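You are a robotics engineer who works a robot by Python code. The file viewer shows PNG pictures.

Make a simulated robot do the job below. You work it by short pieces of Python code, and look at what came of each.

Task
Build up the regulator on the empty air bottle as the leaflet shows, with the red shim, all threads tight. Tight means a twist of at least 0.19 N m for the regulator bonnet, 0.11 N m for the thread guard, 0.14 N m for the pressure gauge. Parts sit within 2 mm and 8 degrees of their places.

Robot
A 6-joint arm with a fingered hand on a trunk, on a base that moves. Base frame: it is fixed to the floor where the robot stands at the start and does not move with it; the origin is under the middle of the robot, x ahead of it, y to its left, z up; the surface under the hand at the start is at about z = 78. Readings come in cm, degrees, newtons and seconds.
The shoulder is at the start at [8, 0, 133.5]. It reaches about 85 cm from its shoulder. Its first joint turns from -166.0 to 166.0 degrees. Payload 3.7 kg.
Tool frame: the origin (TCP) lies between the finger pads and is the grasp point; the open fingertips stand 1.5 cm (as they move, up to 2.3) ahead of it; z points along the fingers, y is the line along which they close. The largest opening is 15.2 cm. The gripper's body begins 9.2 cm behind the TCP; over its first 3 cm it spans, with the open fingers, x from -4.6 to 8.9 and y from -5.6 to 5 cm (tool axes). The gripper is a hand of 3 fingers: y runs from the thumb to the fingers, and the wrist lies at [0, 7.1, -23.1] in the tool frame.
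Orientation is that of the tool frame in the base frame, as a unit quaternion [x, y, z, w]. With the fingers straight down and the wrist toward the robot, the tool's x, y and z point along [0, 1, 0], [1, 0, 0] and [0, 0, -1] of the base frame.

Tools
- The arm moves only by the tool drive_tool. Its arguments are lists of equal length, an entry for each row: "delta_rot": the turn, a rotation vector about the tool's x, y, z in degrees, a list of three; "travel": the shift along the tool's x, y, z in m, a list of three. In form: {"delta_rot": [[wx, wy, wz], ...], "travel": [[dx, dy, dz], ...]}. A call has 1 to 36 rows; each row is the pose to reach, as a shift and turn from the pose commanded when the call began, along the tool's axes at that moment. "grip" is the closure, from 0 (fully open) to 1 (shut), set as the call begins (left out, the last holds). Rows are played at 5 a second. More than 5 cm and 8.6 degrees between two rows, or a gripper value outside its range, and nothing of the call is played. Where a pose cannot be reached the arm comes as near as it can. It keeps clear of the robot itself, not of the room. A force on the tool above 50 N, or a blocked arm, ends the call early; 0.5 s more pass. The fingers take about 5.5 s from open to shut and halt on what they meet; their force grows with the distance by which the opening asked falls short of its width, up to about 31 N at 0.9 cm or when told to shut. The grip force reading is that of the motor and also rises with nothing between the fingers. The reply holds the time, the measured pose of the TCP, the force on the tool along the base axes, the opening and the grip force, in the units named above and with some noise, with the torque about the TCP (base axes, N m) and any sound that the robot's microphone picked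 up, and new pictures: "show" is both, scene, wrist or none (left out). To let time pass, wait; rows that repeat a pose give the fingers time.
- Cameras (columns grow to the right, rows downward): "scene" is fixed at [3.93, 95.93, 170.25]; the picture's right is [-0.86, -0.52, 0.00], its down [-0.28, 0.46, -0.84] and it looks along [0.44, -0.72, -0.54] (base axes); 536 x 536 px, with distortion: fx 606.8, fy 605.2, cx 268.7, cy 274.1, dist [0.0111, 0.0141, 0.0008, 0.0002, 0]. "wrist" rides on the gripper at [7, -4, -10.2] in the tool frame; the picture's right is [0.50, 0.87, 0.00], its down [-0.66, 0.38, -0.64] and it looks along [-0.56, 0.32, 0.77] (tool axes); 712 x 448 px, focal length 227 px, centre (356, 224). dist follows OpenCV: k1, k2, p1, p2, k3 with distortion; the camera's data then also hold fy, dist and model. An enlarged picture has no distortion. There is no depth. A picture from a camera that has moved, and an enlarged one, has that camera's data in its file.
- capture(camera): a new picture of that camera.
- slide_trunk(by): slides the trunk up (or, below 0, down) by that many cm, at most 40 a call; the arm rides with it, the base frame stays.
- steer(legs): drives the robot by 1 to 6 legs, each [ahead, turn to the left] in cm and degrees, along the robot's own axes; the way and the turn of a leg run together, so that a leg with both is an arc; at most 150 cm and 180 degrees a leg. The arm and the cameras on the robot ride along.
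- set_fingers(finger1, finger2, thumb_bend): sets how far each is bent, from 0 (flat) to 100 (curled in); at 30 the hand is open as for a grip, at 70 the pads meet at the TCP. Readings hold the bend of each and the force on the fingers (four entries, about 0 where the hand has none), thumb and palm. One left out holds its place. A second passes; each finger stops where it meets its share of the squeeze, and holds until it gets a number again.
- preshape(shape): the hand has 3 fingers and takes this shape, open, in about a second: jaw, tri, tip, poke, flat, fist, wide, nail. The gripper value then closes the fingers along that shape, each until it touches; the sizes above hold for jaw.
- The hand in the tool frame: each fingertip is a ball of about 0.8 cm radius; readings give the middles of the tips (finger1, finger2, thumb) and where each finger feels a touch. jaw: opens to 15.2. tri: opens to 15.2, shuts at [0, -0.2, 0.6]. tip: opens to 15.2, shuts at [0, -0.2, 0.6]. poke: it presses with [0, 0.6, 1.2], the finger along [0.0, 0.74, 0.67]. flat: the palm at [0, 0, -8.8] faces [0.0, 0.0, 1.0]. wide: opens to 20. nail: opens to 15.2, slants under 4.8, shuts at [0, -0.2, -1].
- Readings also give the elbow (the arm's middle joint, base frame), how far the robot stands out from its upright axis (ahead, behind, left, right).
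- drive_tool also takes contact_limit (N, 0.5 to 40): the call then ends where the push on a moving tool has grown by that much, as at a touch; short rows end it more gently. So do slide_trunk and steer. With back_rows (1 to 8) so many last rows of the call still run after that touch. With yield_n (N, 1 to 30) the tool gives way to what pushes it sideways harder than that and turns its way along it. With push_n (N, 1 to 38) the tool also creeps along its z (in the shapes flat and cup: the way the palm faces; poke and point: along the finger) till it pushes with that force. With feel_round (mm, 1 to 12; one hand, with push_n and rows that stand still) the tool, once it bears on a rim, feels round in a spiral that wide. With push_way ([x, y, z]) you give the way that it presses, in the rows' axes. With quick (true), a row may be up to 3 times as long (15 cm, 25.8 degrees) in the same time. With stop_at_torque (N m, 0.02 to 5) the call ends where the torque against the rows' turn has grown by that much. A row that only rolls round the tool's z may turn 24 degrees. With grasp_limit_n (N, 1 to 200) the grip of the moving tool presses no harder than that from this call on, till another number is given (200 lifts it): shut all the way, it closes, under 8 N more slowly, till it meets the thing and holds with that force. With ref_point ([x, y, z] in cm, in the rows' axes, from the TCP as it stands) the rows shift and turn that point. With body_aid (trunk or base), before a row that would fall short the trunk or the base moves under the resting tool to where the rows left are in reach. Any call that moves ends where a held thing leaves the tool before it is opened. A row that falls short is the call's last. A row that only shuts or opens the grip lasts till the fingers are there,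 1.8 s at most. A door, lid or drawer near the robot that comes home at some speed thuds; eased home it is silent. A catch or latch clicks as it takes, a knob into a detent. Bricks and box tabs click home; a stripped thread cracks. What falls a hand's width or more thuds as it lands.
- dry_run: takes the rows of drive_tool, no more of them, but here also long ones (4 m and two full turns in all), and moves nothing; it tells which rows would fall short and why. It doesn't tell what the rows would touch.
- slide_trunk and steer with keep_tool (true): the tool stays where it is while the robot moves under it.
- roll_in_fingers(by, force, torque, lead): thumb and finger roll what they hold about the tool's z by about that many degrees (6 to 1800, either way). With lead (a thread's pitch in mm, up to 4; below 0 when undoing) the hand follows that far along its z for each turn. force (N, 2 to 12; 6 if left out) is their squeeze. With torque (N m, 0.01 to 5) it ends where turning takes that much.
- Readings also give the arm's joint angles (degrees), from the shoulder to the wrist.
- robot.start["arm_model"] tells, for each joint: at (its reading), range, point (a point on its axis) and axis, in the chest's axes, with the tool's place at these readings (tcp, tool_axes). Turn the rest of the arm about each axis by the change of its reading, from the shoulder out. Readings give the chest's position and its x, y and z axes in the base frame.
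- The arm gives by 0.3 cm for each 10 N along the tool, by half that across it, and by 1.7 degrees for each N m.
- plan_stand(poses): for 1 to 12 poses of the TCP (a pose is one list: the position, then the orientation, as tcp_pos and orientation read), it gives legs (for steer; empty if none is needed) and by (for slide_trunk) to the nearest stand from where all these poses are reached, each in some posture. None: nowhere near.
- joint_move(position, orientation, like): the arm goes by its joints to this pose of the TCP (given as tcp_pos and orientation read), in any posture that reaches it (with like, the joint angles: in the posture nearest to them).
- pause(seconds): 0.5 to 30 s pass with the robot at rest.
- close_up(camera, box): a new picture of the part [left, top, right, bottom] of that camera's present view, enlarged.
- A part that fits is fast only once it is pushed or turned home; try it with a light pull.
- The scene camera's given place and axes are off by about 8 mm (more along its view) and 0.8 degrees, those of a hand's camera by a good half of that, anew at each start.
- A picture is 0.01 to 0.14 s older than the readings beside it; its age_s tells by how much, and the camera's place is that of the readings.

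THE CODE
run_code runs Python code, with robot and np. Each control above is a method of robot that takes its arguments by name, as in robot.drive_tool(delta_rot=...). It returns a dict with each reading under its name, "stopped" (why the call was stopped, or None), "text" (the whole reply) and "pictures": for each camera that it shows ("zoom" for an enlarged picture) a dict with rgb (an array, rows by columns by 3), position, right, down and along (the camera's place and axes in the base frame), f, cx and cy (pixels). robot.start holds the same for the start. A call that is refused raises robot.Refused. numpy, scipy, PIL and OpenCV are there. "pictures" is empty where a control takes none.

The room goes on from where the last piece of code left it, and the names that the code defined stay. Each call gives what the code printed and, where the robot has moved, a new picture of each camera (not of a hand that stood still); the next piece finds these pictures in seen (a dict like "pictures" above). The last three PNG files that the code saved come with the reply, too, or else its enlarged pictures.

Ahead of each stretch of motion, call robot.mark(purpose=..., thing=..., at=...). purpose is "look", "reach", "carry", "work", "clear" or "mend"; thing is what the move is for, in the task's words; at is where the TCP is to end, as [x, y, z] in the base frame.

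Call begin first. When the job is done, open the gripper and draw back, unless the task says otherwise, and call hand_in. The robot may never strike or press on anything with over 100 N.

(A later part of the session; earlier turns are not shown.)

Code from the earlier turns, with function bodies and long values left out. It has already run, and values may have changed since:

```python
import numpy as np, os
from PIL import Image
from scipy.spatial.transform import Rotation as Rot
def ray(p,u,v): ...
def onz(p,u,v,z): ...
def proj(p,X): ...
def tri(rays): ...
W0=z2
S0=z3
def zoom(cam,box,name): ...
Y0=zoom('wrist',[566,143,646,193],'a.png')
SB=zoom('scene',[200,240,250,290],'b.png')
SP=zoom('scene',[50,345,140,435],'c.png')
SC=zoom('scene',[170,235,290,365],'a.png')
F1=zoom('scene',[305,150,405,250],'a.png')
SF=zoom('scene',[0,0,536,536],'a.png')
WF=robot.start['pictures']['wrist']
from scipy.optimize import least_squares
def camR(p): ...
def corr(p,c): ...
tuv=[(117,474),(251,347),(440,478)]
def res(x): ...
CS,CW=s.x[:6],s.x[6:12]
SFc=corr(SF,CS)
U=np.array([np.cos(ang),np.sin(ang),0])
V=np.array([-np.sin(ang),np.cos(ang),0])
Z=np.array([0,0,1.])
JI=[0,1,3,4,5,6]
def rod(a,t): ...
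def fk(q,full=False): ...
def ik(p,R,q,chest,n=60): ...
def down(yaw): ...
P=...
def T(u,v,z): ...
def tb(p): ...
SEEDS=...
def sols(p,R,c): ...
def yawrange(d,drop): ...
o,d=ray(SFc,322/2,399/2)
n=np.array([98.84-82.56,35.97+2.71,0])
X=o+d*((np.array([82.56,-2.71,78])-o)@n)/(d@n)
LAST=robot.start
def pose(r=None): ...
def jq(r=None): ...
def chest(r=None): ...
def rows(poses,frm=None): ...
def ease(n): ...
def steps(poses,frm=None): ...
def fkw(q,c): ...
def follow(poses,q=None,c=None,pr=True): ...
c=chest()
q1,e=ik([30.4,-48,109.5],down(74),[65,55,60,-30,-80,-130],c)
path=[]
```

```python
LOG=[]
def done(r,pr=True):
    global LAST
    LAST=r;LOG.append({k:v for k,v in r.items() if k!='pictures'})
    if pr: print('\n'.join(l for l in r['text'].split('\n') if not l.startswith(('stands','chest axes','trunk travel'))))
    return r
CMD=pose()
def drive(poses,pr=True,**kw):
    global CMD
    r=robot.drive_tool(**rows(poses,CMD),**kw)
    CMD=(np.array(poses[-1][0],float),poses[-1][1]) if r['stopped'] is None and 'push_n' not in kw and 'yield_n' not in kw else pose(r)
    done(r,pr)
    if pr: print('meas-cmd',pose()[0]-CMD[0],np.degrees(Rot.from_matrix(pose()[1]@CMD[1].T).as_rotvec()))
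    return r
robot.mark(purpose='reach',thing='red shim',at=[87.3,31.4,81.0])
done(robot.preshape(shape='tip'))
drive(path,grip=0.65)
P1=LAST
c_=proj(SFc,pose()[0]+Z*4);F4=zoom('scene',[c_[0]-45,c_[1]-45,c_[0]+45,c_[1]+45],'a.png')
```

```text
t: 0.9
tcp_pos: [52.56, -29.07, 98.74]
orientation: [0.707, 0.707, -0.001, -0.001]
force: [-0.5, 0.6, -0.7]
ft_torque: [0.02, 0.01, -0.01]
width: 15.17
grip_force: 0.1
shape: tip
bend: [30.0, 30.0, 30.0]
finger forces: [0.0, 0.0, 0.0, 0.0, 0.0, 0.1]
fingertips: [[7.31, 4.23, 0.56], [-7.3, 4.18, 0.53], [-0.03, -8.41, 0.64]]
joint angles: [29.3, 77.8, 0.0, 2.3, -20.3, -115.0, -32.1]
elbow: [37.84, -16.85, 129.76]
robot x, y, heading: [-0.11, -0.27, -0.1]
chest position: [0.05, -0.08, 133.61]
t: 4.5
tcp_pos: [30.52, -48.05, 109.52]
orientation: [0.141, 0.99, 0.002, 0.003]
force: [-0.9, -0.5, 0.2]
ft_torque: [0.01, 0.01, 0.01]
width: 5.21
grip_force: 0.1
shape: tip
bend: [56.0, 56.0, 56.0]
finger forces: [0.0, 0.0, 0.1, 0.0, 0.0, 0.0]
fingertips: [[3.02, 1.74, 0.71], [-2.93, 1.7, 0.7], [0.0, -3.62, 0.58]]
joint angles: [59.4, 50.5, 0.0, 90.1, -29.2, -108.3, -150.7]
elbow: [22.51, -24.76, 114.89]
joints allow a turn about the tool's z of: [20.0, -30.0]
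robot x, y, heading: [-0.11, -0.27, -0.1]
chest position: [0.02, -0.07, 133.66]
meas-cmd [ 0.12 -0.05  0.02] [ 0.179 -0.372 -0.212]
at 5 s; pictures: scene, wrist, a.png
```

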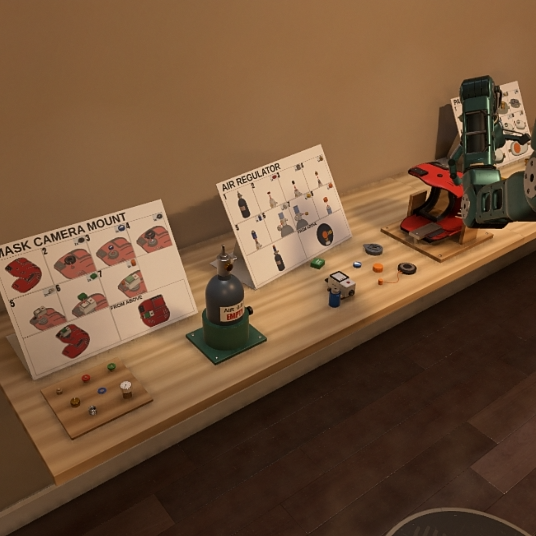

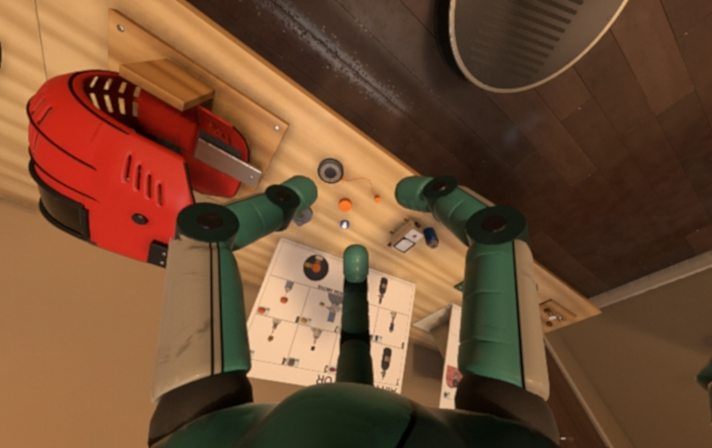

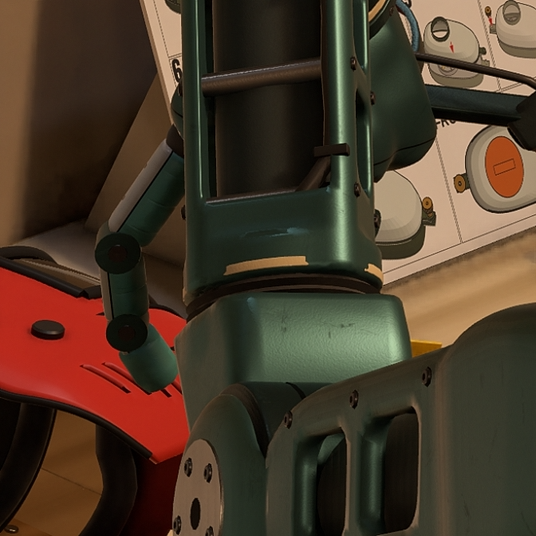

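```python
W1=seen['wrist'];W1c=corr(W1,CW)
for z in (0,10,20,30,40):
    print(z,[onz(W1c,u,v,z)[:2].round(0).tolist() for u,v in [(447,20),(460,68),(510,92),(570,68),(628,0)]],[onz(SFc,u/2,v/2,z)[:2].round(0).tolist() for u,v in [(772,1070),(830,1028),(905,1014),(1000,1033),(1065,1068)]])
a=zoom('wrist',[430,0,650,138],'a.png');a=zoom('scene',[380,440,536,536],'b.png')
W1z=zoom('wrist',[300,150,460,250],'c.png')
```

```text
0 [[11.0, -16.0], [24.0, -3.0], [26.0, 24.0], [12.0, 44.0], [-11.0, 47.0]] [[30.0, -22.0], [25.0, -34.0], [15.0, -43.0], [1.0, -47.0], [-9.0, -46.0]]
10 [[12.0, -19.0], [24.0, -7.0], [26.0, 18.0], [13.0, 36.0], [-8.0, 39.0]] [[29.0, -15.0], [24.0, -26.0], [15.0, -35.0], [1.0, -39.0], [-8.0, -38.0]]
20 [[13.0, -22.0], [24.0, -11.0], [26.0, 12.0], [14.0, 28.0], [-5.0, 31.0]] [[27.0, -8.0], [23.0, -19.0], [14.0, -27.0], [2.0, -30.0], [-7.0, -29.0]]
30 [[14.0, -25.0], [23.0, -15.0], [26.0, 6.0], [15.0, 20.0], [-2.0, 23.0]] [[26.0, -1.0], [21.0, -11.0], [13.0, -18.0], [2.0, -22.0], [-7.0, -21.0]]
40 [[15.0, -27.0], [23.0, -19.0], [25.0, -0.0], [16.0, 12.0], [1.0, 15.0]] [[24.0, 6.0], [20.0, -3.0], [13.0, -10.0], [2.0, -14.0], [-6.0, -13.0]]
at 5 s; pictures: a.png, b.png, c.png
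```

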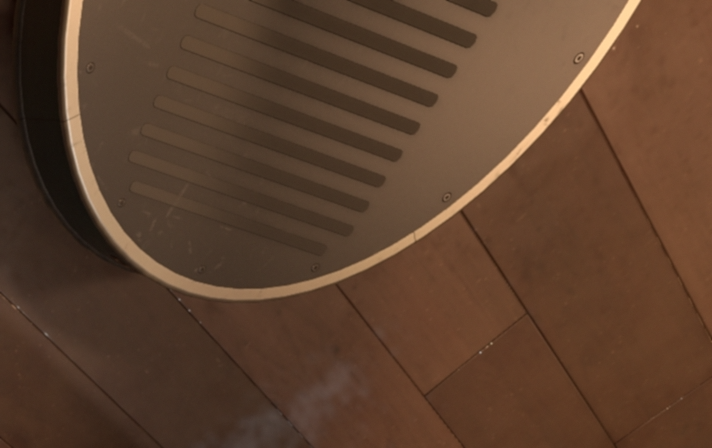

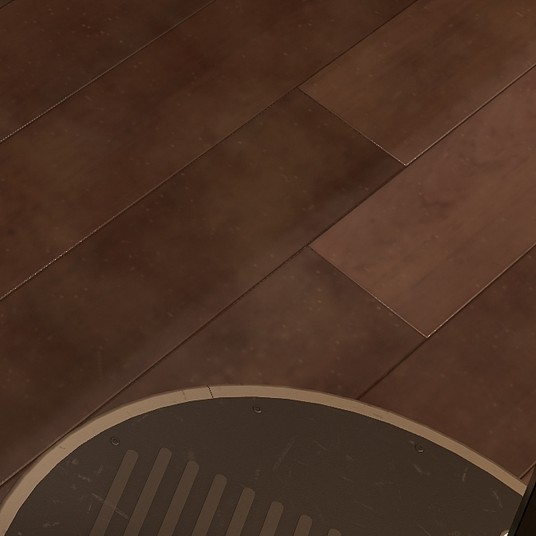

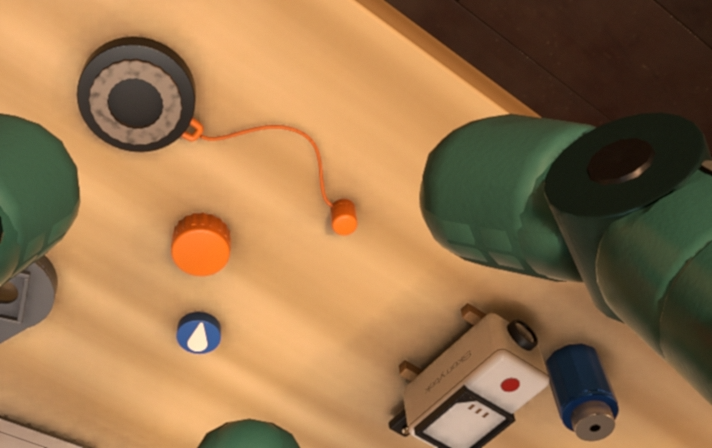

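```python
C=np.array([0,35.,0])
for th in (20,25,30,35,40,45,50,55,68):
    Rz=rod(Z,np.radians(-th))
    print(th,[proj(W1,Rz@(np.array(X)-C)+C).round(0) for X in ([70.7,2.2,104],[70.7,2.2,98],[87,-16.9,79],[87.3,31.4,80.5])], rod(Z,np.radians(th))@(pose()[0]-C)+C)
```

```text
20 [array([486., 342.]), array([471., 308.]), array([341., 245.]), array([466., 306.])] [ 57.084 -32.603 109.52 ]
25 [array([478., 325.]), array([464., 290.]), array([325., 220.]), array([452., 298.])] [ 62.759 -27.371 109.52 ]
30 [array([474., 302.]), array([458., 266.]), array([308., 189.]), array([438., 289.])] [ 67.956 -21.663 109.52 ]
35 [array([474., 271.]), array([456., 234.]), array([291., 149.]), array([425., 277.])] [ 72.636 -15.525 109.52 ]
40 [array([481., 226.]), array([458., 191.]), array([274.,  95.]), array([413., 263.])] [ 76.763  -9.002 109.52 ]
45 [array([499., 156.]), array([468., 128.]), array([255.,  20.]), array([401., 246.])] [ 80.306  -2.144 109.52 ]
50 [array([544.,  33.]), array([492.,  32.]), array([235., -90.]), array([391., 225.])] [ 83.238   4.996 109.52 ]
55 [array([ 657., -232.]), array([ 544., -134.]), array([ 211., -265.]), array([381., 199.])] [ 85.536  12.365 109.52 ]
68 [array([-470., 1999.]), array([ 3634., -7791.]), array([   79., -2619.]), array([362.,  93.])] [ 88.436  32.187 109.52 ]
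at 5 s; pictures: none, as the robot has not moved
```

```python
def steer(legs,**kw):
    global CMD
    r=done(robot.steer(legs=legs,**kw));CMD=pose(r);return r
def slide(by,**kw):
    global CMD
    z0=LAST['chest position'][2]
    r=done(robot.slide_trunk(by=by,**kw));CMD=(CMD[0]+Z*by,CMD[1]) if r['stopped'] is None else pose(r);print('meas-cmd',pose()[0]-CMD[0]);return r
def cap(cam): return robot.capture(camera=cam)['pictures'][cam]
def look(cam,X,name,h=None):
    if cam=='wrist':
        c_=proj(corr(cap('wrist'),CW),X);h=h or 38;w=h*712/448
        c_=np.clip(c_,[w,h],[712-w,448-h])
    else:
        c_=proj(corr(SF,CS),X);h=h or 30;w=h
    return zoom(cam,[c_[0]-w,c_[1]-h,c_[0]+w,c_[1]+h],name)
steer([[35*np.radians(44.5),44.5]])
A1=look('wrist',[70.7,2.2,101],'a.png',50);A2=look('wrist',[87,-16.9,79],'b.png');A3=look('scene',pose()[0]+Z*1,'c.png',45);P2=LAST
```

```text
t: 7.2
tcp_pos: [80.33, -1.51, 109.43]
orientation: [-0.255, 0.967, -0.001, 0.0]
force: [-0.1, -0.1, 0.4]
ft_torque: [0.04, 0.0, 0.0]
width: 5.21
grip_force: 0.1
shape: tip
bend: [56.0, 56.0, 56.0]
finger forces: [0.0, 0.1, 0.0, 0.1, 0.1, 0.0]
fingertips: [[3.02, 1.74, 0.71], [-2.93, 1.7, 0.7], [0.0, -3.62, 0.58]]
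joint angles: [59.2, 50.6, 0.0, 89.9, -29.7, -108.2, -150.8]
elbow: [58.26, 9.05, 114.63]
robot x, y, heading: [24.53, 10.11, 45.6]
chest position: [24.68, 10.28, 133.48]
at 7 s; pictures: scene, wrist, a.png, b.png, c.png
```

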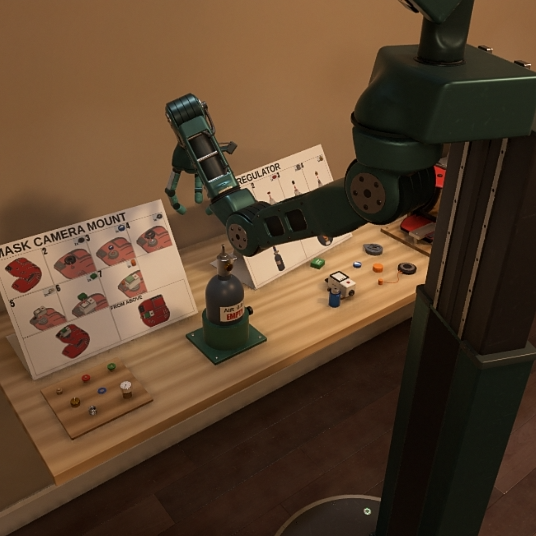

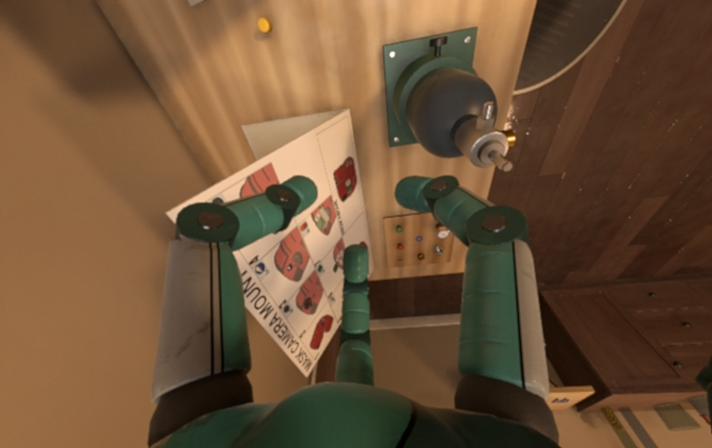

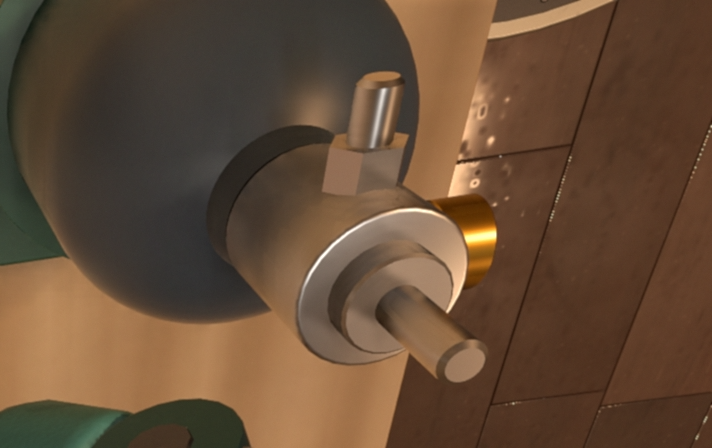

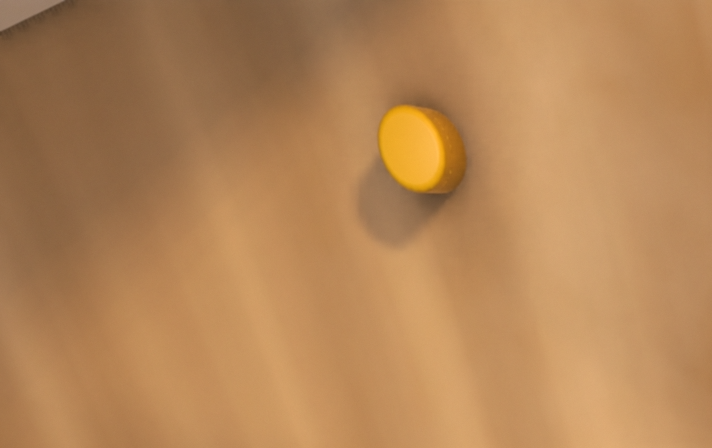

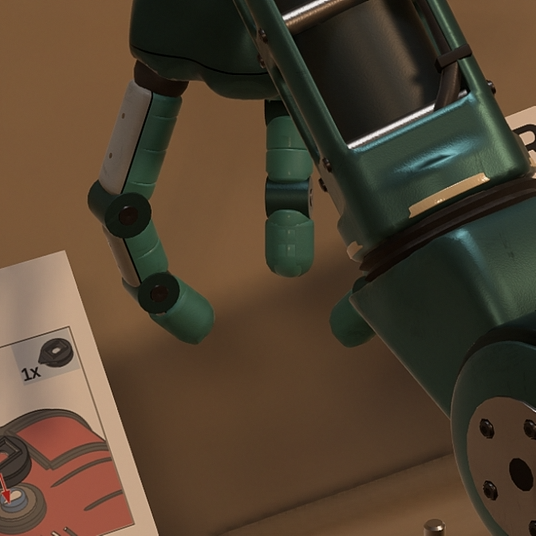

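```python
A4=zoom('wrist',[360,203,480,279],'a.png');A5=zoom('wrist',[330,20,540,152],'b.png')
steer([[14,22.2]])
P3=LAST
B1=look('wrist',[83.5,32,79],'c.png',70)
```

```text
t: 9.2
tcp_pos: [88.37, 32.13, 109.46]
orientation: [-0.435, 0.9, -0.001, -0.002]
force: [0.3, -0.5, -0.1]
ft_torque: [-0.08, 0.01, -0.03]
width: 5.21
grip_force: 0.0
shape: tip
bend: [56.0, 56.0, 56.0]
finger forces: [0.1, 0.0, 0.0, 0.0, 0.0, 0.0]
fingertips: [[3.02, 1.74, 0.71], [-2.93, 1.7, 0.7], [0.0, -3.62, 0.58]]
joint angles: [59.2, 50.6, 0.0, 89.8, -29.7, -108.1, -150.8]
elbow: [63.73, 33.65, 114.49]
robot x, y, heading: [32.45, 22.22, 67.9]
chest position: [32.4, 22.23, 133.47]
at 9 s; pictures: scene, wrist, a.png, b.png, c.png
```

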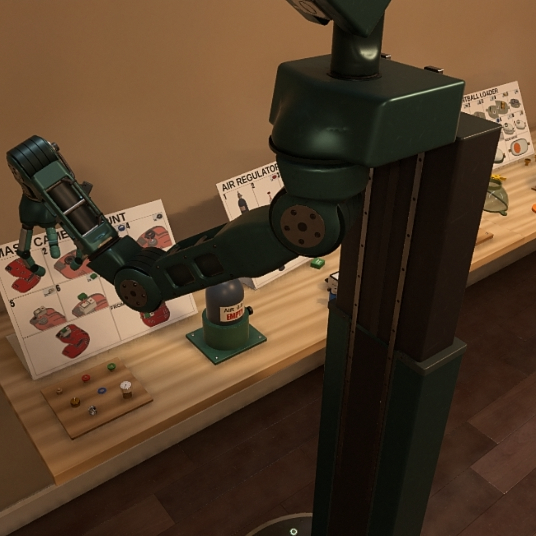

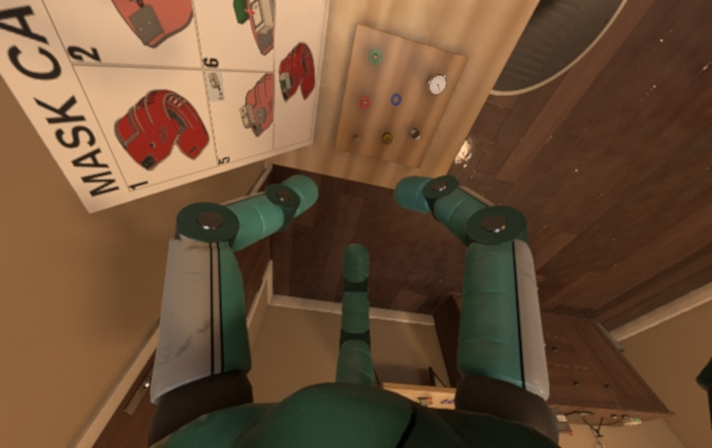

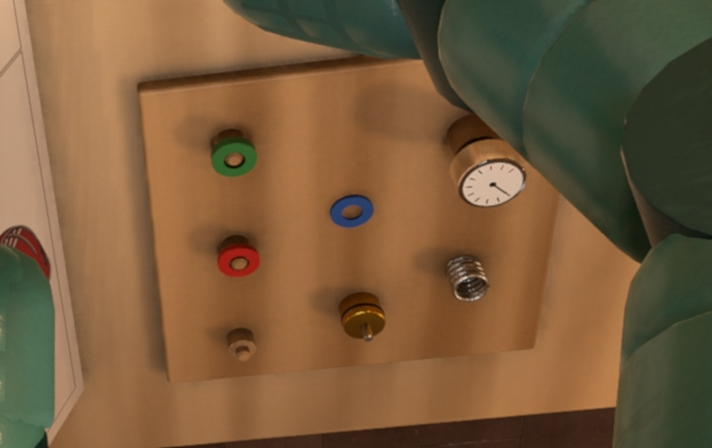

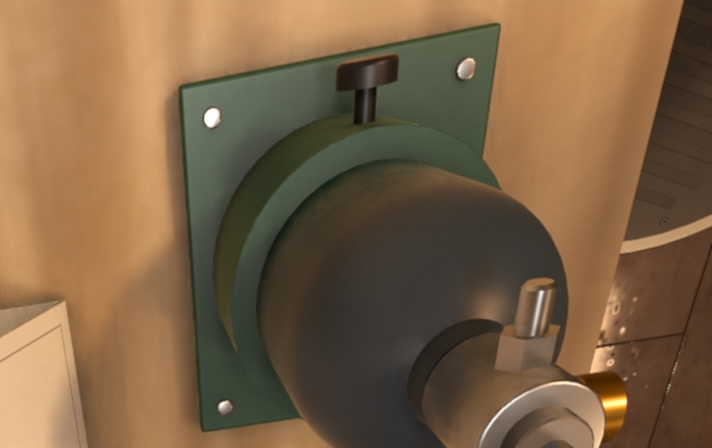

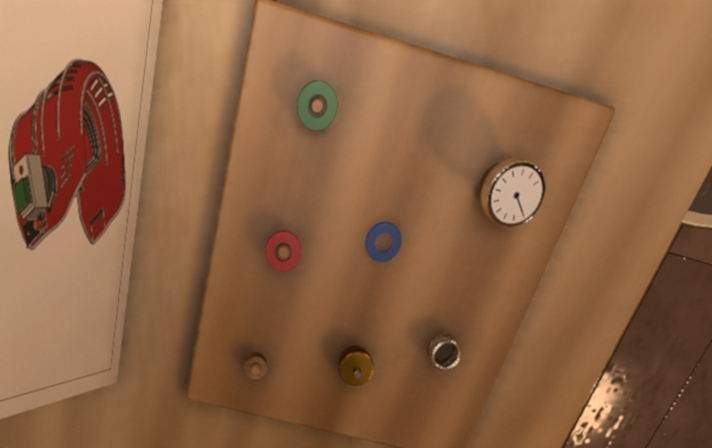

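```python
OBS=[]  # name, picture, uv, sigma
def ob(p,s=1.2,**k):
    for n,uv in k.items(): OBS.append((n,{a:b for a,b in p.items() if a!='rgb'},np.array(uv,float),s))
KNOWN=[]
def known(p,r,uvs,s=3):
    pp,R=pose(r)
    for t,uv in zip(r['fingertips'],uvs):
        if uv: KNOWN.append((pp+R@np.array(t),{a:b for a,b in p.items() if a!='rgb'},np.array(uv,float),s))
known(F1,robot.start,tuv,4);known(A3,P2,[(193,323),(351,326),(289,255)],4)
ob(W0,bonnet=(492,78),guard=(290,306),camdot=(418,151),bluek=(363,321),batt=(500,323),ocap=(278,225))
ob(S0,bonnet=(146,324),guard=(321,229),camdot=(199,299),bluek=(236,219),batt=(73,213),ocap=(332,287))
ob(W1z,bonnet=(595,427),guard=(200,252),camdot=(510,385),bluek=(198,336),ocap=(344,224))
ob(SP,red=(212.5,191),green=(364,124),blue=(308.5,270.5),peg=(53,261),pin=(146,314),gauge=(450,238.5),spring=(252,374))
ob(A4,red=(239,263),green=(235,160),blue=(352,211),peg=(243,353),pin=(367,336),gauge=(493,185),spring=(471,288))
ob(B1,red=(283,252),green=(317,105),blue=(383.5,242),peg=(254,369),pin=(357,373),gauge=(517,195.5),spring=(446,355))
ob(SC,s1=(114,410),s2=(391,419));ob(A5,s1=(225,407),s2=(466,68))
ob(SB,post=(248,54),nip=(389,200));ob(A1,post=(465,364),nip=(380,77))
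ob(Y0,2,yellow=(408,254));ob(A2,2,yellow=(410,148))
def isscene(p): return abs(p['position'][1]-95.93)<.1
def BA(pr=True,sp=.04,sr=.12):
    global CS,CW,PTS,PC
    names=sorted({o[0] for o in OBS if sum(k[0]==o[0] for k in OBS)>1});obs=[o for o in OBS if o[0] in names]
    key=lambda p:tuple(np.round(p['position'],2))
    ks=sorted({key(o[1]) for o in obs if not isscene(o[1])})
    nk=len(ks)
    def f(x):
        cs,cw=x[:6],x[6:12];pc=x[12:12+6*nk].reshape(-1,6);X=x[12+6*nk:].reshape(-1,3)
        r=[];cache={}
        def cam(p):
            k=key(p)
            if k not in cache: cache[k]=corr(p,cs if isscene(p) else cw+pc[ks.index(k)])
            return dict(cache[k],f=p['f'],cx=p['cx'],cy=p['cy'])
        for n,p,uv,s in obs: r+=list((proj(cam(p),X[names.index(n)])-uv)/s)
        for Xk,p,uv,s in KNOWN: r+=list((proj(corr(p,cs if isscene(p) else cw),Xk)-uv)/s)
        return np.r_[r,cs/np.array([.6,.6,1,.6,.6,.6]),cw/np.array([.3,.3,.5,.35,.35,.35]),(pc/np.array([sp]*3+[sr]*3)).ravel()]
    X0=[tri([ray(corr(p,CS if isscene(p) else CW),*uv) for m,p,uv,s in obs if m==n])[0] for n in names]
    s=least_squares(f,np.r_[CS,CW,np.zeros(6*nk),np.concatenate(X0)])
    sd=np.sqrt(np.diag(np.linalg.inv(s.jac.T@s.jac)))
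    CS,CW=s.x[:6],s.x[6:12];PTS=dict(zip(names,s.x[12+6*nk:].reshape(-1,3)));PC=dict(zip(ks,s.x[12:12+6*nk].reshape(-1,6)))
    if pr:
        print('CS',CS,sd[:6]);print('CW',CW,sd[6:12]);print('cost',s.cost,len(s.fun)-len(s.x))
        e=s.fun[:2*len(obs)].reshape(-1,2)
        for i,n in enumerate(names):
            if pr is True or n in pr: print(n,PTS[n],sd[12+6*nk+3*i:15+6*nk+3*i].round(2),[round(float(np.linalg.norm(e[j])),1) for j,o in enumerate(obs) if o[0]==n])
        for k in ks: print(np.array(k),PC[k])
BA()
```

```text
CS [ 0.648  0.13  -1.859 -0.441  0.351 -0.429] [0.39  0.478 0.329 0.188 0.151 0.128]
CW [ 0.065 -0.391 -0.718 -0.044 -0.286 -0.5  ] [0.133 0.124 0.099 0.145 0.176 0.143]
cost 1560.5292151349977 54
batt [ 66.594 -38.349  79.489] [0.17 0.24 0.26] [0.5, 0.5]
blue [82.263 32.575 78.859] [0.11 0.1  0.19] [0.3, 0.2, 0.2]
bluek [ 56.901 -44.489  78.89 ] [0.12 0.12 0.15] [0.8, 0.9, 0.4]
bonnet [ 54.24  -23.799  83.014] [0.08 0.09 0.14] [0.6, 0.6, 0.4]
camdot [ 52.971 -28.964  82.477] [0.09 0.1  0.13] [0.5, 1.3, 0.7]
gauge [76.591 30.872 81.878] [0.1  0.09 0.17] [0.5, 0.6, 0.2]
green [85.144 26.457 79.95 ] [0.1  0.09 0.18] [0.4, 0.2, 0.5]
guard [ 51.021 -45.63   79.454] [0.11 0.11 0.14] [0.8, 0.7, 0.2]
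nip [68.845 -0.039 99.602] [0.07 0.08 0.1 ] [1.2, 0.8]
ocap [ 47.653 -39.267  79.43 ] [0.09 0.11 0.14] [0.2, 0.3, 0.2]
peg [89.586 37.676 79.789] [0.12 0.12 0.2 ] [0.5, 0.6, 0.4]
pin [84.067 38.365 80.601] [0.12 0.11 0.19] [0.2, 0.3, 0.1]
post [ 70.048   3.11  104.345] [0.07 0.09 0.1 ] [0.7, 0.5]
red [87.35  32.077 79.873] [0.11 0.1  0.19] [0.2, 0.3, 0.4]
s1 [77.245  7.042 79.007] [0.09 0.09 0.17] [0.4, 0.3]
s2 [62.955 -0.817 79.016] [0.09 0.08 0.16] [0.0, 0.0]
spring [79.228 38.224 80.114] [0.11 0.11 0.19] [0.2, 0.1, 0.3]
yellow [ 86.315 -16.264  80.011] [0.14 0.09 0.24] [0.1, 0.2]
[ 22.6  -49.92 119.7 ] [-0.006 -0.015  0.005  0.12  -0.063 -0.042]
[ 48.56 -22.04 109.06] [ 0.005  0.004 -0.008 -0.057  0.041  0.002]
[ 76.32  -8.47 119.81] [ 0.006 -0.02  -0.017  0.117  0.014 -0.01 ]
[ 87.29  24.23 119.61] [-0.004  0.025  0.015 -0.185 -0.025 -0.009]
at 9 s; pictures: none, as the robot has not moved
```

```python
KNOWN=[];known(F1,robot.start,tuv,4);known(A3,P2,[(351,326),(193,323),(289,255)],4)
BA()
for X,p,uv,s in KNOWN: print(proj(corr(p,CS),X)-uv)
FT=zoom('wrist',[266,165,446,278],'a.png')
pp,R=pose()
for t in LAST['fingertips']: print(proj(FT,pp+R@np.array(t)),proj(corr(FT,CW),pp+R@np.array(t)), FT['f']*.8/((pp+R@np.array(t)-FT['position'])@FT['along']))
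```

```text
CS [-0.23  -0.213 -0.524 -0.543  0.695 -0.295] [0.386 0.475 0.326 0.189 0.151 0.128]
CW [ 0.08  -0.367 -0.806  0.039 -0.201 -0.356] [0.132 0.124 0.098 0.145 0.175 0.144]
cost 9.497221927491378 54
batt [ 66.474 -38.161  79.644] [0.17 0.24 0.26] [0.1, 0.1]
blue [82.143 32.268 79.343] [0.11 0.1  0.19] [0.3, 0.2, 0.2]
bluek [ 56.891 -44.384  78.917] [0.11 0.12 0.15] [1.0, 0.8, 0.3]
bonnet [ 54.265 -23.681  83.129] [0.08 0.09 0.14] [0.5, 0.3, 0.4]
camdot [ 52.997 -28.842  82.562] [0.09 0.1  0.13] [0.4, 0.9, 0.5]
gauge [76.532 30.609 82.325] [0.1  0.09 0.17] [0.3, 0.4, 0.2]
green [84.985 26.205 80.395] [0.1  0.09 0.18] [0.2, 0.3, 0.1]
guard [ 51.032 -45.52   79.457] [0.11 0.11 0.14] [0.8, 0.7, 0.2]
nip [68.8   -0.018 99.741] [0.07 0.08 0.1 ] [0.8, 0.6]
ocap [ 47.678 -39.139  79.461] [0.09 0.11 0.14] [0.3, 0.3, 0.1]
peg [89.392 37.28  80.282] [0.12 0.12 0.2 ] [0.2, 0.5, 0.3]
pin [83.942 37.988 81.087] [0.12 0.11 0.19] [0.2, 0.3, 0.1]
post [ 70.005   3.131 104.459] [0.07 0.09 0.1 ] [0.6, 0.4]
red [87.174 31.756 80.344] [0.11 0.1  0.19] [0.3, 0.5, 0.6]
s1 [77.128  6.981 79.377] [0.09 0.09 0.17] [0.1, 0.1]
s2 [62.928 -0.787 79.359] [0.09 0.08 0.16] [0.6, 0.3]
spring [79.157 37.871 80.606] [0.11 0.11 0.19] [0.2, 0.3, 0.2]
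yellow [ 86.137 -16.187  80.302] [0.14 0.09 0.23] [0.0, 0.0]
[ 22.6  -49.92 119.7 ] [-0.005 -0.003  0.006  0.026 -0.056 -0.017]
[ 48.56 -22.04 109.06] [ 0.005 -0.    -0.007 -0.029  0.034 -0.026]
[ 76.32  -8.47 119.81] [ 0.002 -0.006 -0.005  0.026  0.006 -0.002]
[ 87.29  24.23 119.61] [-0.001  0.003  0.001 -0.019 -0.008  0.003]
[ 1.076 -1.456]
[ 0.508 -0.516]
[-0.185  0.068]
[-0.022 -0.432]
[ 0.076 -1.118]
[-1.598  2.865]
[581.622  75.211] [566.321 111.891] 58.382348917178604
[360.597 334.974] [358.395 350.715] 46.04860413073388
[130.153  75.483] [142.718 110.086] 59.03938811837162
at 9 s; pictures: a.png
```

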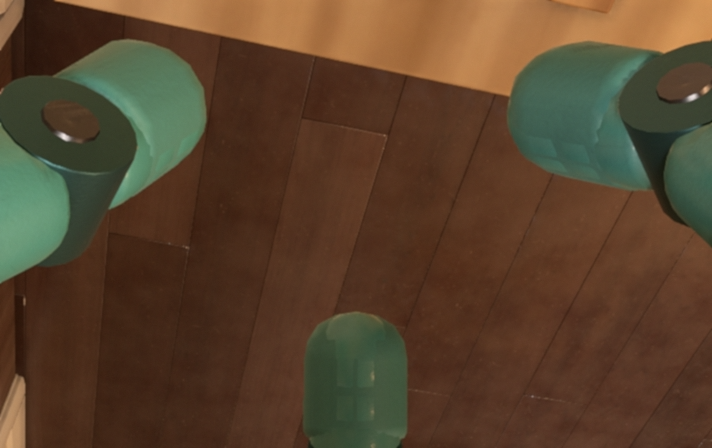

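```python
known(FT,P3,[(570,106),(356,357),(143,104)],5)
BA(pr=['red','post','blue'])
from scipy.interpolate import CubicSpline,PchipInterpolator
from scipy.spatial.transform import Slerp
def line(p,R=None,n=None,via=(),v=2.6,w=5.):
    a,Ra=CMD;R=Ra if R is None else R
    pts=np.array([a]+[np.array(x,float) for x in via]+[np.array(p,float)])
    d=np.r_[0,np.cumsum(np.linalg.norm(np.diff(pts,axis=0),axis=1)+1e-6)]
    an=np.degrees(Rot.from_matrix(Ra.T@R).magnitude())
    n=n or int(min(36,max(3,np.ceil(max(d[-1]/v,an/w))+2)))
    f=PchipInterpolator(d/d[-1],pts);sl=Slerp([0,1],Rot.from_matrix([Ra,R]))
    return [(f(s),sl(min(s,1)).as_matrix()) for s in ease(n)]
tgt=PTS['red']+Z*4.2
path=line(tgt,down(142));follow(path);print(steps(path))
drive(path,grip=0.77)
P4=LAST
C1=look('wrist',PTS['red'],'a.png');C2=look('wrist',[82,37,80],'b.png',60);C3=look('scene',PTS['red']+Z*2,'c.png',30)
```

```text
CS [-0.277 -0.215 -0.583 -0.55   0.707 -0.335] [0.356 0.465 0.318 0.183 0.14  0.124]
CW [ 0.075 -0.329 -0.765  0.089 -0.206 -0.38 ] [0.062 0.057 0.083 0.128 0.153 0.122]
cost 11.63709033166005 60
blue [82.156 32.287 79.285] [0.1  0.1  0.17] [0.3, 0.2, 0.2]
post [ 70.024   3.154 104.444] [0.05 0.06 0.08] [0.5, 0.4]
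red [87.19  31.777 80.285] [0.11 0.1  0.18] [0.3, 0.4, 0.6]
[ 22.6  -49.92 119.7 ] [-0.006 -0.003  0.006  0.025 -0.065 -0.015]
[ 48.56 -22.04 109.06] [ 0.007 -0.001 -0.009 -0.024  0.043 -0.03 ]
[ 76.32  -8.47 119.81] [ 0.005 -0.011 -0.014  0.026  0.007  0.004]
[ 87.29  24.23 119.61] [-0.001  0.002  0.002 -0.013 -0.007  0.004]
jmin [  59.3   30.4   70.9  -29.5 -107.1 -150.4    0. ] jmax [  59.7   49.4   89.8  -27.8  -73.3 -132.6    0. ] end [  59.7   30.4   70.9  -28.9  -73.3 -132.6    0. ]
(np.float64(2.7421676199122924), np.float64(0.052835838252692266))
t: 12.1
tcp_pos: [87.3, 31.78, 84.26]
orientation: [-0.439, 0.899, 0.001, 0.002]
force: [0.3, -0.1, 0.4]
ft_torque: [-0.01, -0.01, 0.01]
width: 3.4
grip_force: 0.1
shape: tip
bend: [61.0, 61.0, 61.0]
finger forces: [0.0, 0.1, 0.1, 0.0, 0.0, 0.1]
fingertips: [[2.17, 1.34, 0.62], [-2.21, 1.32, 0.63], [-0.04, -2.65, 0.53]]
joint angles: [59.4, 30.5, 0.0, 70.6, -28.9, -73.0, -132.2]
elbow: [55.27, 32.24, 105.9]
joints allow a turn about the tool's z of: [70.0, -30.0]
robot x, y, heading: [32.44, 22.21, 67.9]
chest position: [32.41, 21.97, 133.49]
meas-cmd [ 0.11   0.003 -0.225] [ 0.203 -0.156  0.054]
at 12 s; pictures: scene, wrist, a.png, b.png, c.png
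```

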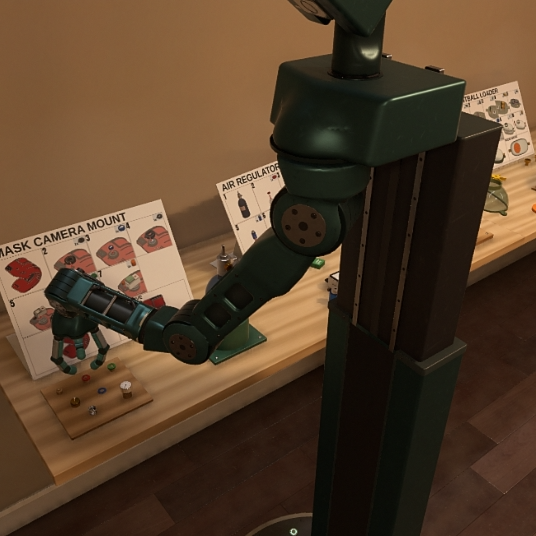

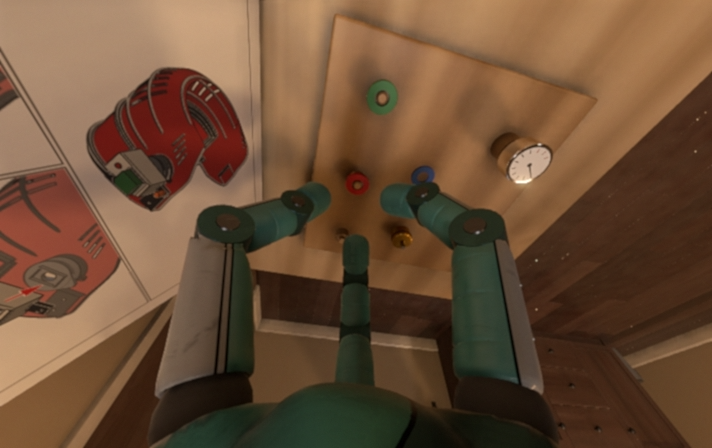

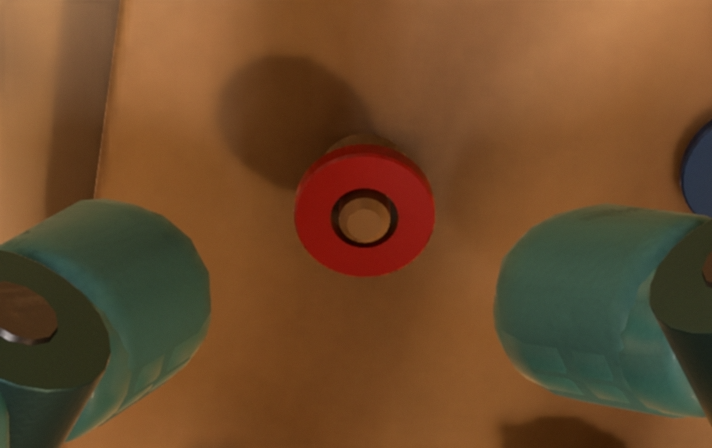

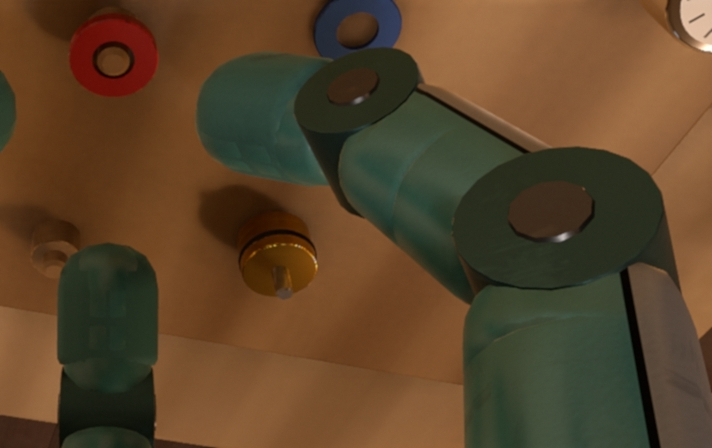

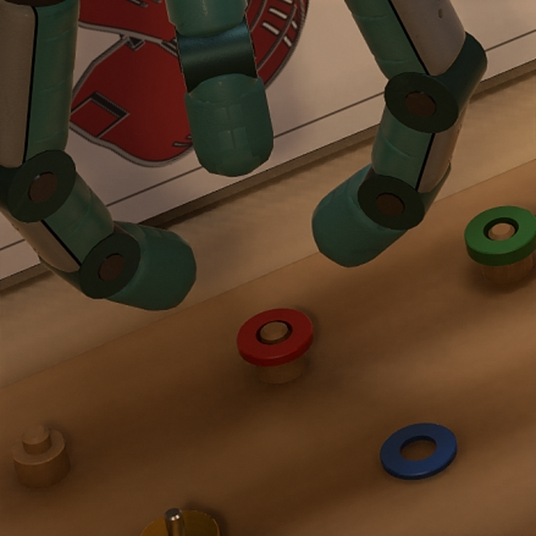

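```python
cpos=np.array([7,-4,-10.2]);
_R=pose(P3)[1];print(_R.T@(FT['position']-pose(P3)[0]),_R.T@camR(FT))
_R=pose(P4)[1];print(_R.T@(C1['position']-pose(P4)[0]),_R.T@camR(C1))
_R=pose(P2)[1];print(_R.T@(A1['position']-pose(P2)[0]),_R.T@camR(A1))
_R=pose(robot.start)[1];print(_R.T@(WF['position']-pose(robot.start)[0]),_R.T@camR(WF))
C4=look('wrist',PTS['green'],'a.png');C5=look('wrist',PTS['gauge'],'b.png');C6=look('scene',PTS['blue']+[0,2,0],'c.png',42)
```

```text
[  6.907  -4.062 -10.119] [[ 0.5   -0.662 -0.558]
 [ 0.866  0.383  0.321]
 [ 0.001 -0.644  0.765]]
[  7.004  -3.887 -10.432] [[ 0.5   -0.663 -0.557]
 [ 0.866  0.383  0.321]
 [ 0.001 -0.643  0.766]]
[  6.926  -4.098 -10.369] [[ 0.499 -0.664 -0.556]
 [ 0.867  0.38   0.324]
 [-0.004 -0.644  0.765]]
[  7.03   -4.029 -10.309] [[ 0.501 -0.663 -0.557]
 [ 0.865  0.382  0.324]
 [-0.002 -0.644  0.765]]
at 12 s; pictures: a.png, b.png, c.png
```

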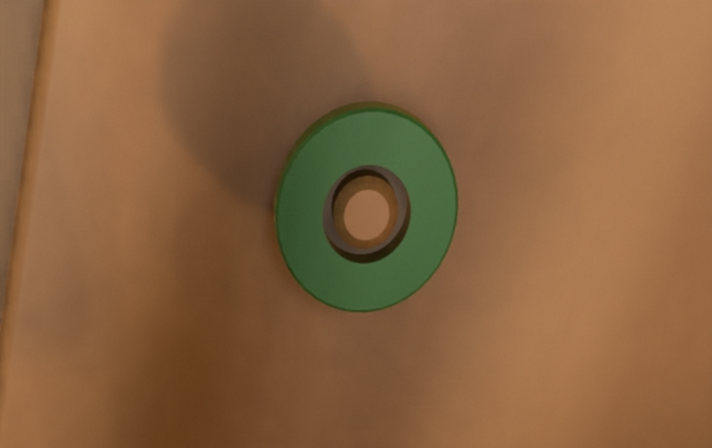

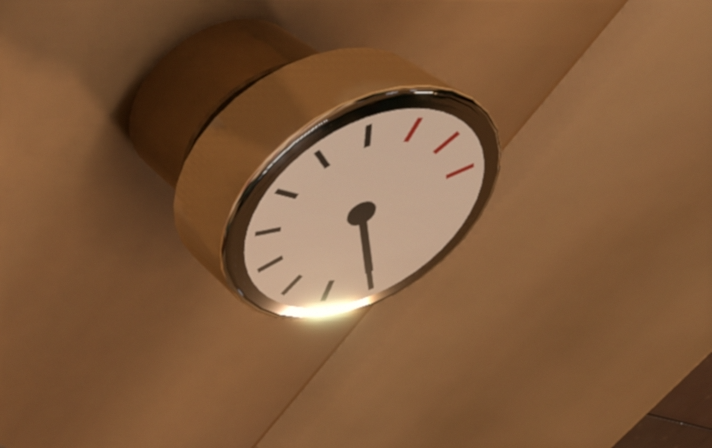

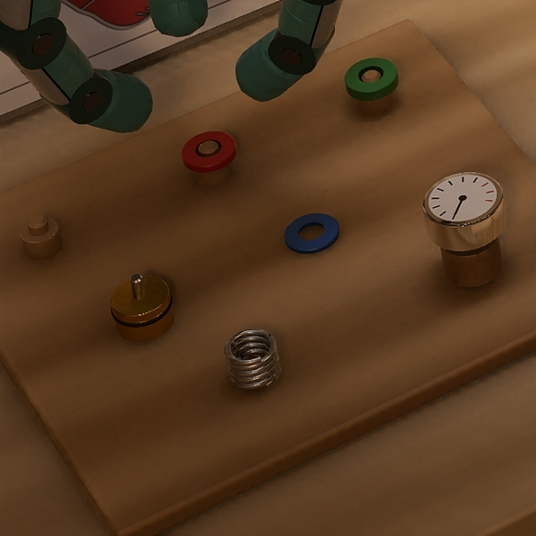

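```python
cpos=np.array([6.97,-4.02,-10.24]);a40=np.radians(40.03)
cR=np.array([[.5,.8660254,0],[-np.cos(a40)*.8660254,np.cos(a40)*.5,-np.sin(a40)],[-np.sin(a40)*.8660254,np.sin(a40)*.5,np.cos(a40)]]).T
def tpose(p=None):
    p=p or cap('wrist');R=Rot.from_matrix(camR(p)@cR.T).as_matrix();return np.array(p['position'])-R@cpos,R
def known(p,r,w,uvs,s=3):
    pp,R=tpose(w)
    for t,uv in zip(r['fingertips'],uvs):
        if uv: KNOWN.append((pp+R@np.array(t),{a:b for a,b in p.items() if a!='rgb'},np.array(uv,float),s))
KNOWN=[];known(F1,robot.start,WF,tuv,4);known(A3,P2,A1,[(351,326),(193,323),(289,255)],4);known(FT,P3,FT,[(570,106),(356,357),(143,104)],5)
known(C3,P4,C1,[(350,229),(158,271),(231,138)],5);known(C2,P4,C1,[(261,115),(108,288),None],5);known(C1,P4,C1,[(594,302),None,(112,295)],7)
ob(C1,red=(364,221));ob(C2,pin=(284,293),blue=(358,30));ob(C4,green=(366.5,215));ob(C5,gauge=(361,213))
BA(sp=.015,sr=.04)
print(tpose()[0]-CMD[0],np.degrees(Rot.from_matrix(tpose()[1]@CMD[1].T).as_rotvec()))
for X,p,uv,s in KNOWN: print(proj(corr(p,CS if isscene(p) else CW),X)-uv)
from PIL import ImageDraw
def cc(p): return corr(p,CS if isscene(p) else CW)
def circ(c,r,ax=Z,n=48):
    ax=np.array(ax,float);a=np.cross(ax,[.3,.9,.1]);a/=np.linalg.norm(a);b=np.cross(ax,a);t=np.linspace(0,2*np.pi,n+1)
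    return np.array(c)+r*(np.outer(np.cos(t),a)+np.outer(np.sin(t),b))
def overlay(p,curves,name,k=2,crop=None,gain=1.4):
    im=Image.fromarray(np.clip(p['rgb']*gain,0,255).astype(np.uint8));im=im.resize((im.width*k,im.height*k),Image.LANCZOS);d=ImageDraw.Draw(im);q=cc(p)
    for c_ in curves:
        for X in np.atleast_2d(c_):
            u,v=proj(q,X)*k;d.ellipse([u-1,v-1,u+1,v+1],fill=(0,255,255))
    if crop: im=im.crop([x*k for x in crop])
    im.save(name)
r_=PTS['red'];pi_=PTS['pin'];sp_=PTS['spring'];g_=PTS['gauge'];zb=PTS['blue'][2]-.12
at=lambda p,z:np.array([p[0],p[1],z])
cv=[circ(r_-Z*.1,.9),circ(r_-Z*.4,.9),circ(at(r_,zb),.6),circ(at(pi_,zb),.95),circ(pi_-Z*.7,.95),circ(sp_,.85),circ(at(sp_,zb),.85),circ(g_,1.25),circ(g_-Z*1.2,1.25),circ(at(g_,zb),.9)]
overlay(C6,cv,'a.png');overlay(C2,cv,'b.png');overlay(C5,cv,'c.png')
```

```text
CS [-0.491 -0.682 -0.675 -0.744  0.787 -0.558] [0.245 0.418 0.14  0.162 0.095 0.075]
CW [-0.034 -0.288 -0.674  0.23  -0.067 -0.34 ] [0.032 0.033 0.051 0.058 0.057 0.076]
cost 28.255335708597894 84
batt [ 66.446 -38.194  79.547] [0.16 0.21 0.23] [0.1, 0.1]
blue [82.111 32.297 79.141] [0.04 0.04 0.07] [0.6, 0.1, 0.1, 0.4]
bluek [ 56.823 -44.346  78.911] [0.08 0.07 0.11] [1.2, 1.1, 0.5]
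bonnet [ 54.214 -23.724  83.128] [0.05 0.05 0.09] [0.9, 0.5, 0.8]
camdot [ 52.944 -28.868  82.571] [0.06 0.06 0.09] [0.6, 0.8, 0.5]
gauge [76.53  30.613 82.126] [0.04 0.03 0.06] [0.0, 1.2, 0.5, 0.4]
green [84.968 26.235 80.193] [0.03 0.03 0.07] [0.4, 0.6, 0.6, 0.2]
guard [ 50.977 -45.488  79.473] [0.07 0.07 0.11] [0.9, 0.9, 0.3]
nip [68.878 -0.003 99.683] [0.04 0.04 0.06] [1.4, 0.9]
ocap [ 47.63  -39.132  79.491] [0.06 0.06 0.1 ] [0.1, 0.3, 0.2]
peg [89.383 37.339 80.043] [0.05 0.05 0.08] [0.2, 0.6, 0.4]
pin [83.911 38.055 80.911] [0.04 0.05 0.06] [0.3, 0.7, 0.7, 0.7]
post [ 70.101   3.149 104.406] [0.04 0.04 0.05] [0.2, 0.2]
red [87.162 31.806 80.125] [0.03 0.04 0.07] [0.3, 0.5, 0.3, 0.1]
s1 [77.126  6.989 79.21 ] [0.06 0.06 0.1 ] [0.2, 0.2]
s2 [62.916 -0.811 79.258] [0.06 0.05 0.09] [0.2, 0.1]
spring [79.133 37.91  80.415] [0.05 0.05 0.07] [0.3, 0.5, 0.1]
yellow [ 86.2   -16.206  80.167] [0.09 0.04 0.14] [0.1, 0.2]
[ 22.6  -49.92 119.7 ] [-0.003  0.002  0.002 -0.015 -0.022  0.001]
[ 48.56 -22.04 109.06] [ 0.001 -0.001 -0.003  0.002  0.005 -0.008]
[ 76.32  -8.47 119.81] [ 0.003 -0.009 -0.007  0.034  0.01  -0.009]
[86.03 23.83 94.66] [-0.005  0.002  0.001  0.001 -0.012  0.004]
[ 87.29  24.23 119.61] [ 0.004  0.002  0.001 -0.015  0.016  0.008]
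[-0.012  0.05  -0.039] [ 0.164 -0.176  0.049]
[ 1.268 -1.764]
[ 0.652 -0.856]
[-0.376  1.53 ]
[ 1.933 -5.836]
[ 2.106 -7.164]
[ 0.653 -2.648]
[-3.301  0.423]
[ 2.448 -9.483]
[-0.174  0.916]
[-0.217  1.68 ]
[2.22  2.066]
[2.518 7.06 ]
[-7.335  2.116]
[ 4.314 -2.702]
[-7.823  6.4  ]
[15.89   9.007]
at 12 s; pictures: a.png, b.png, c.png
```

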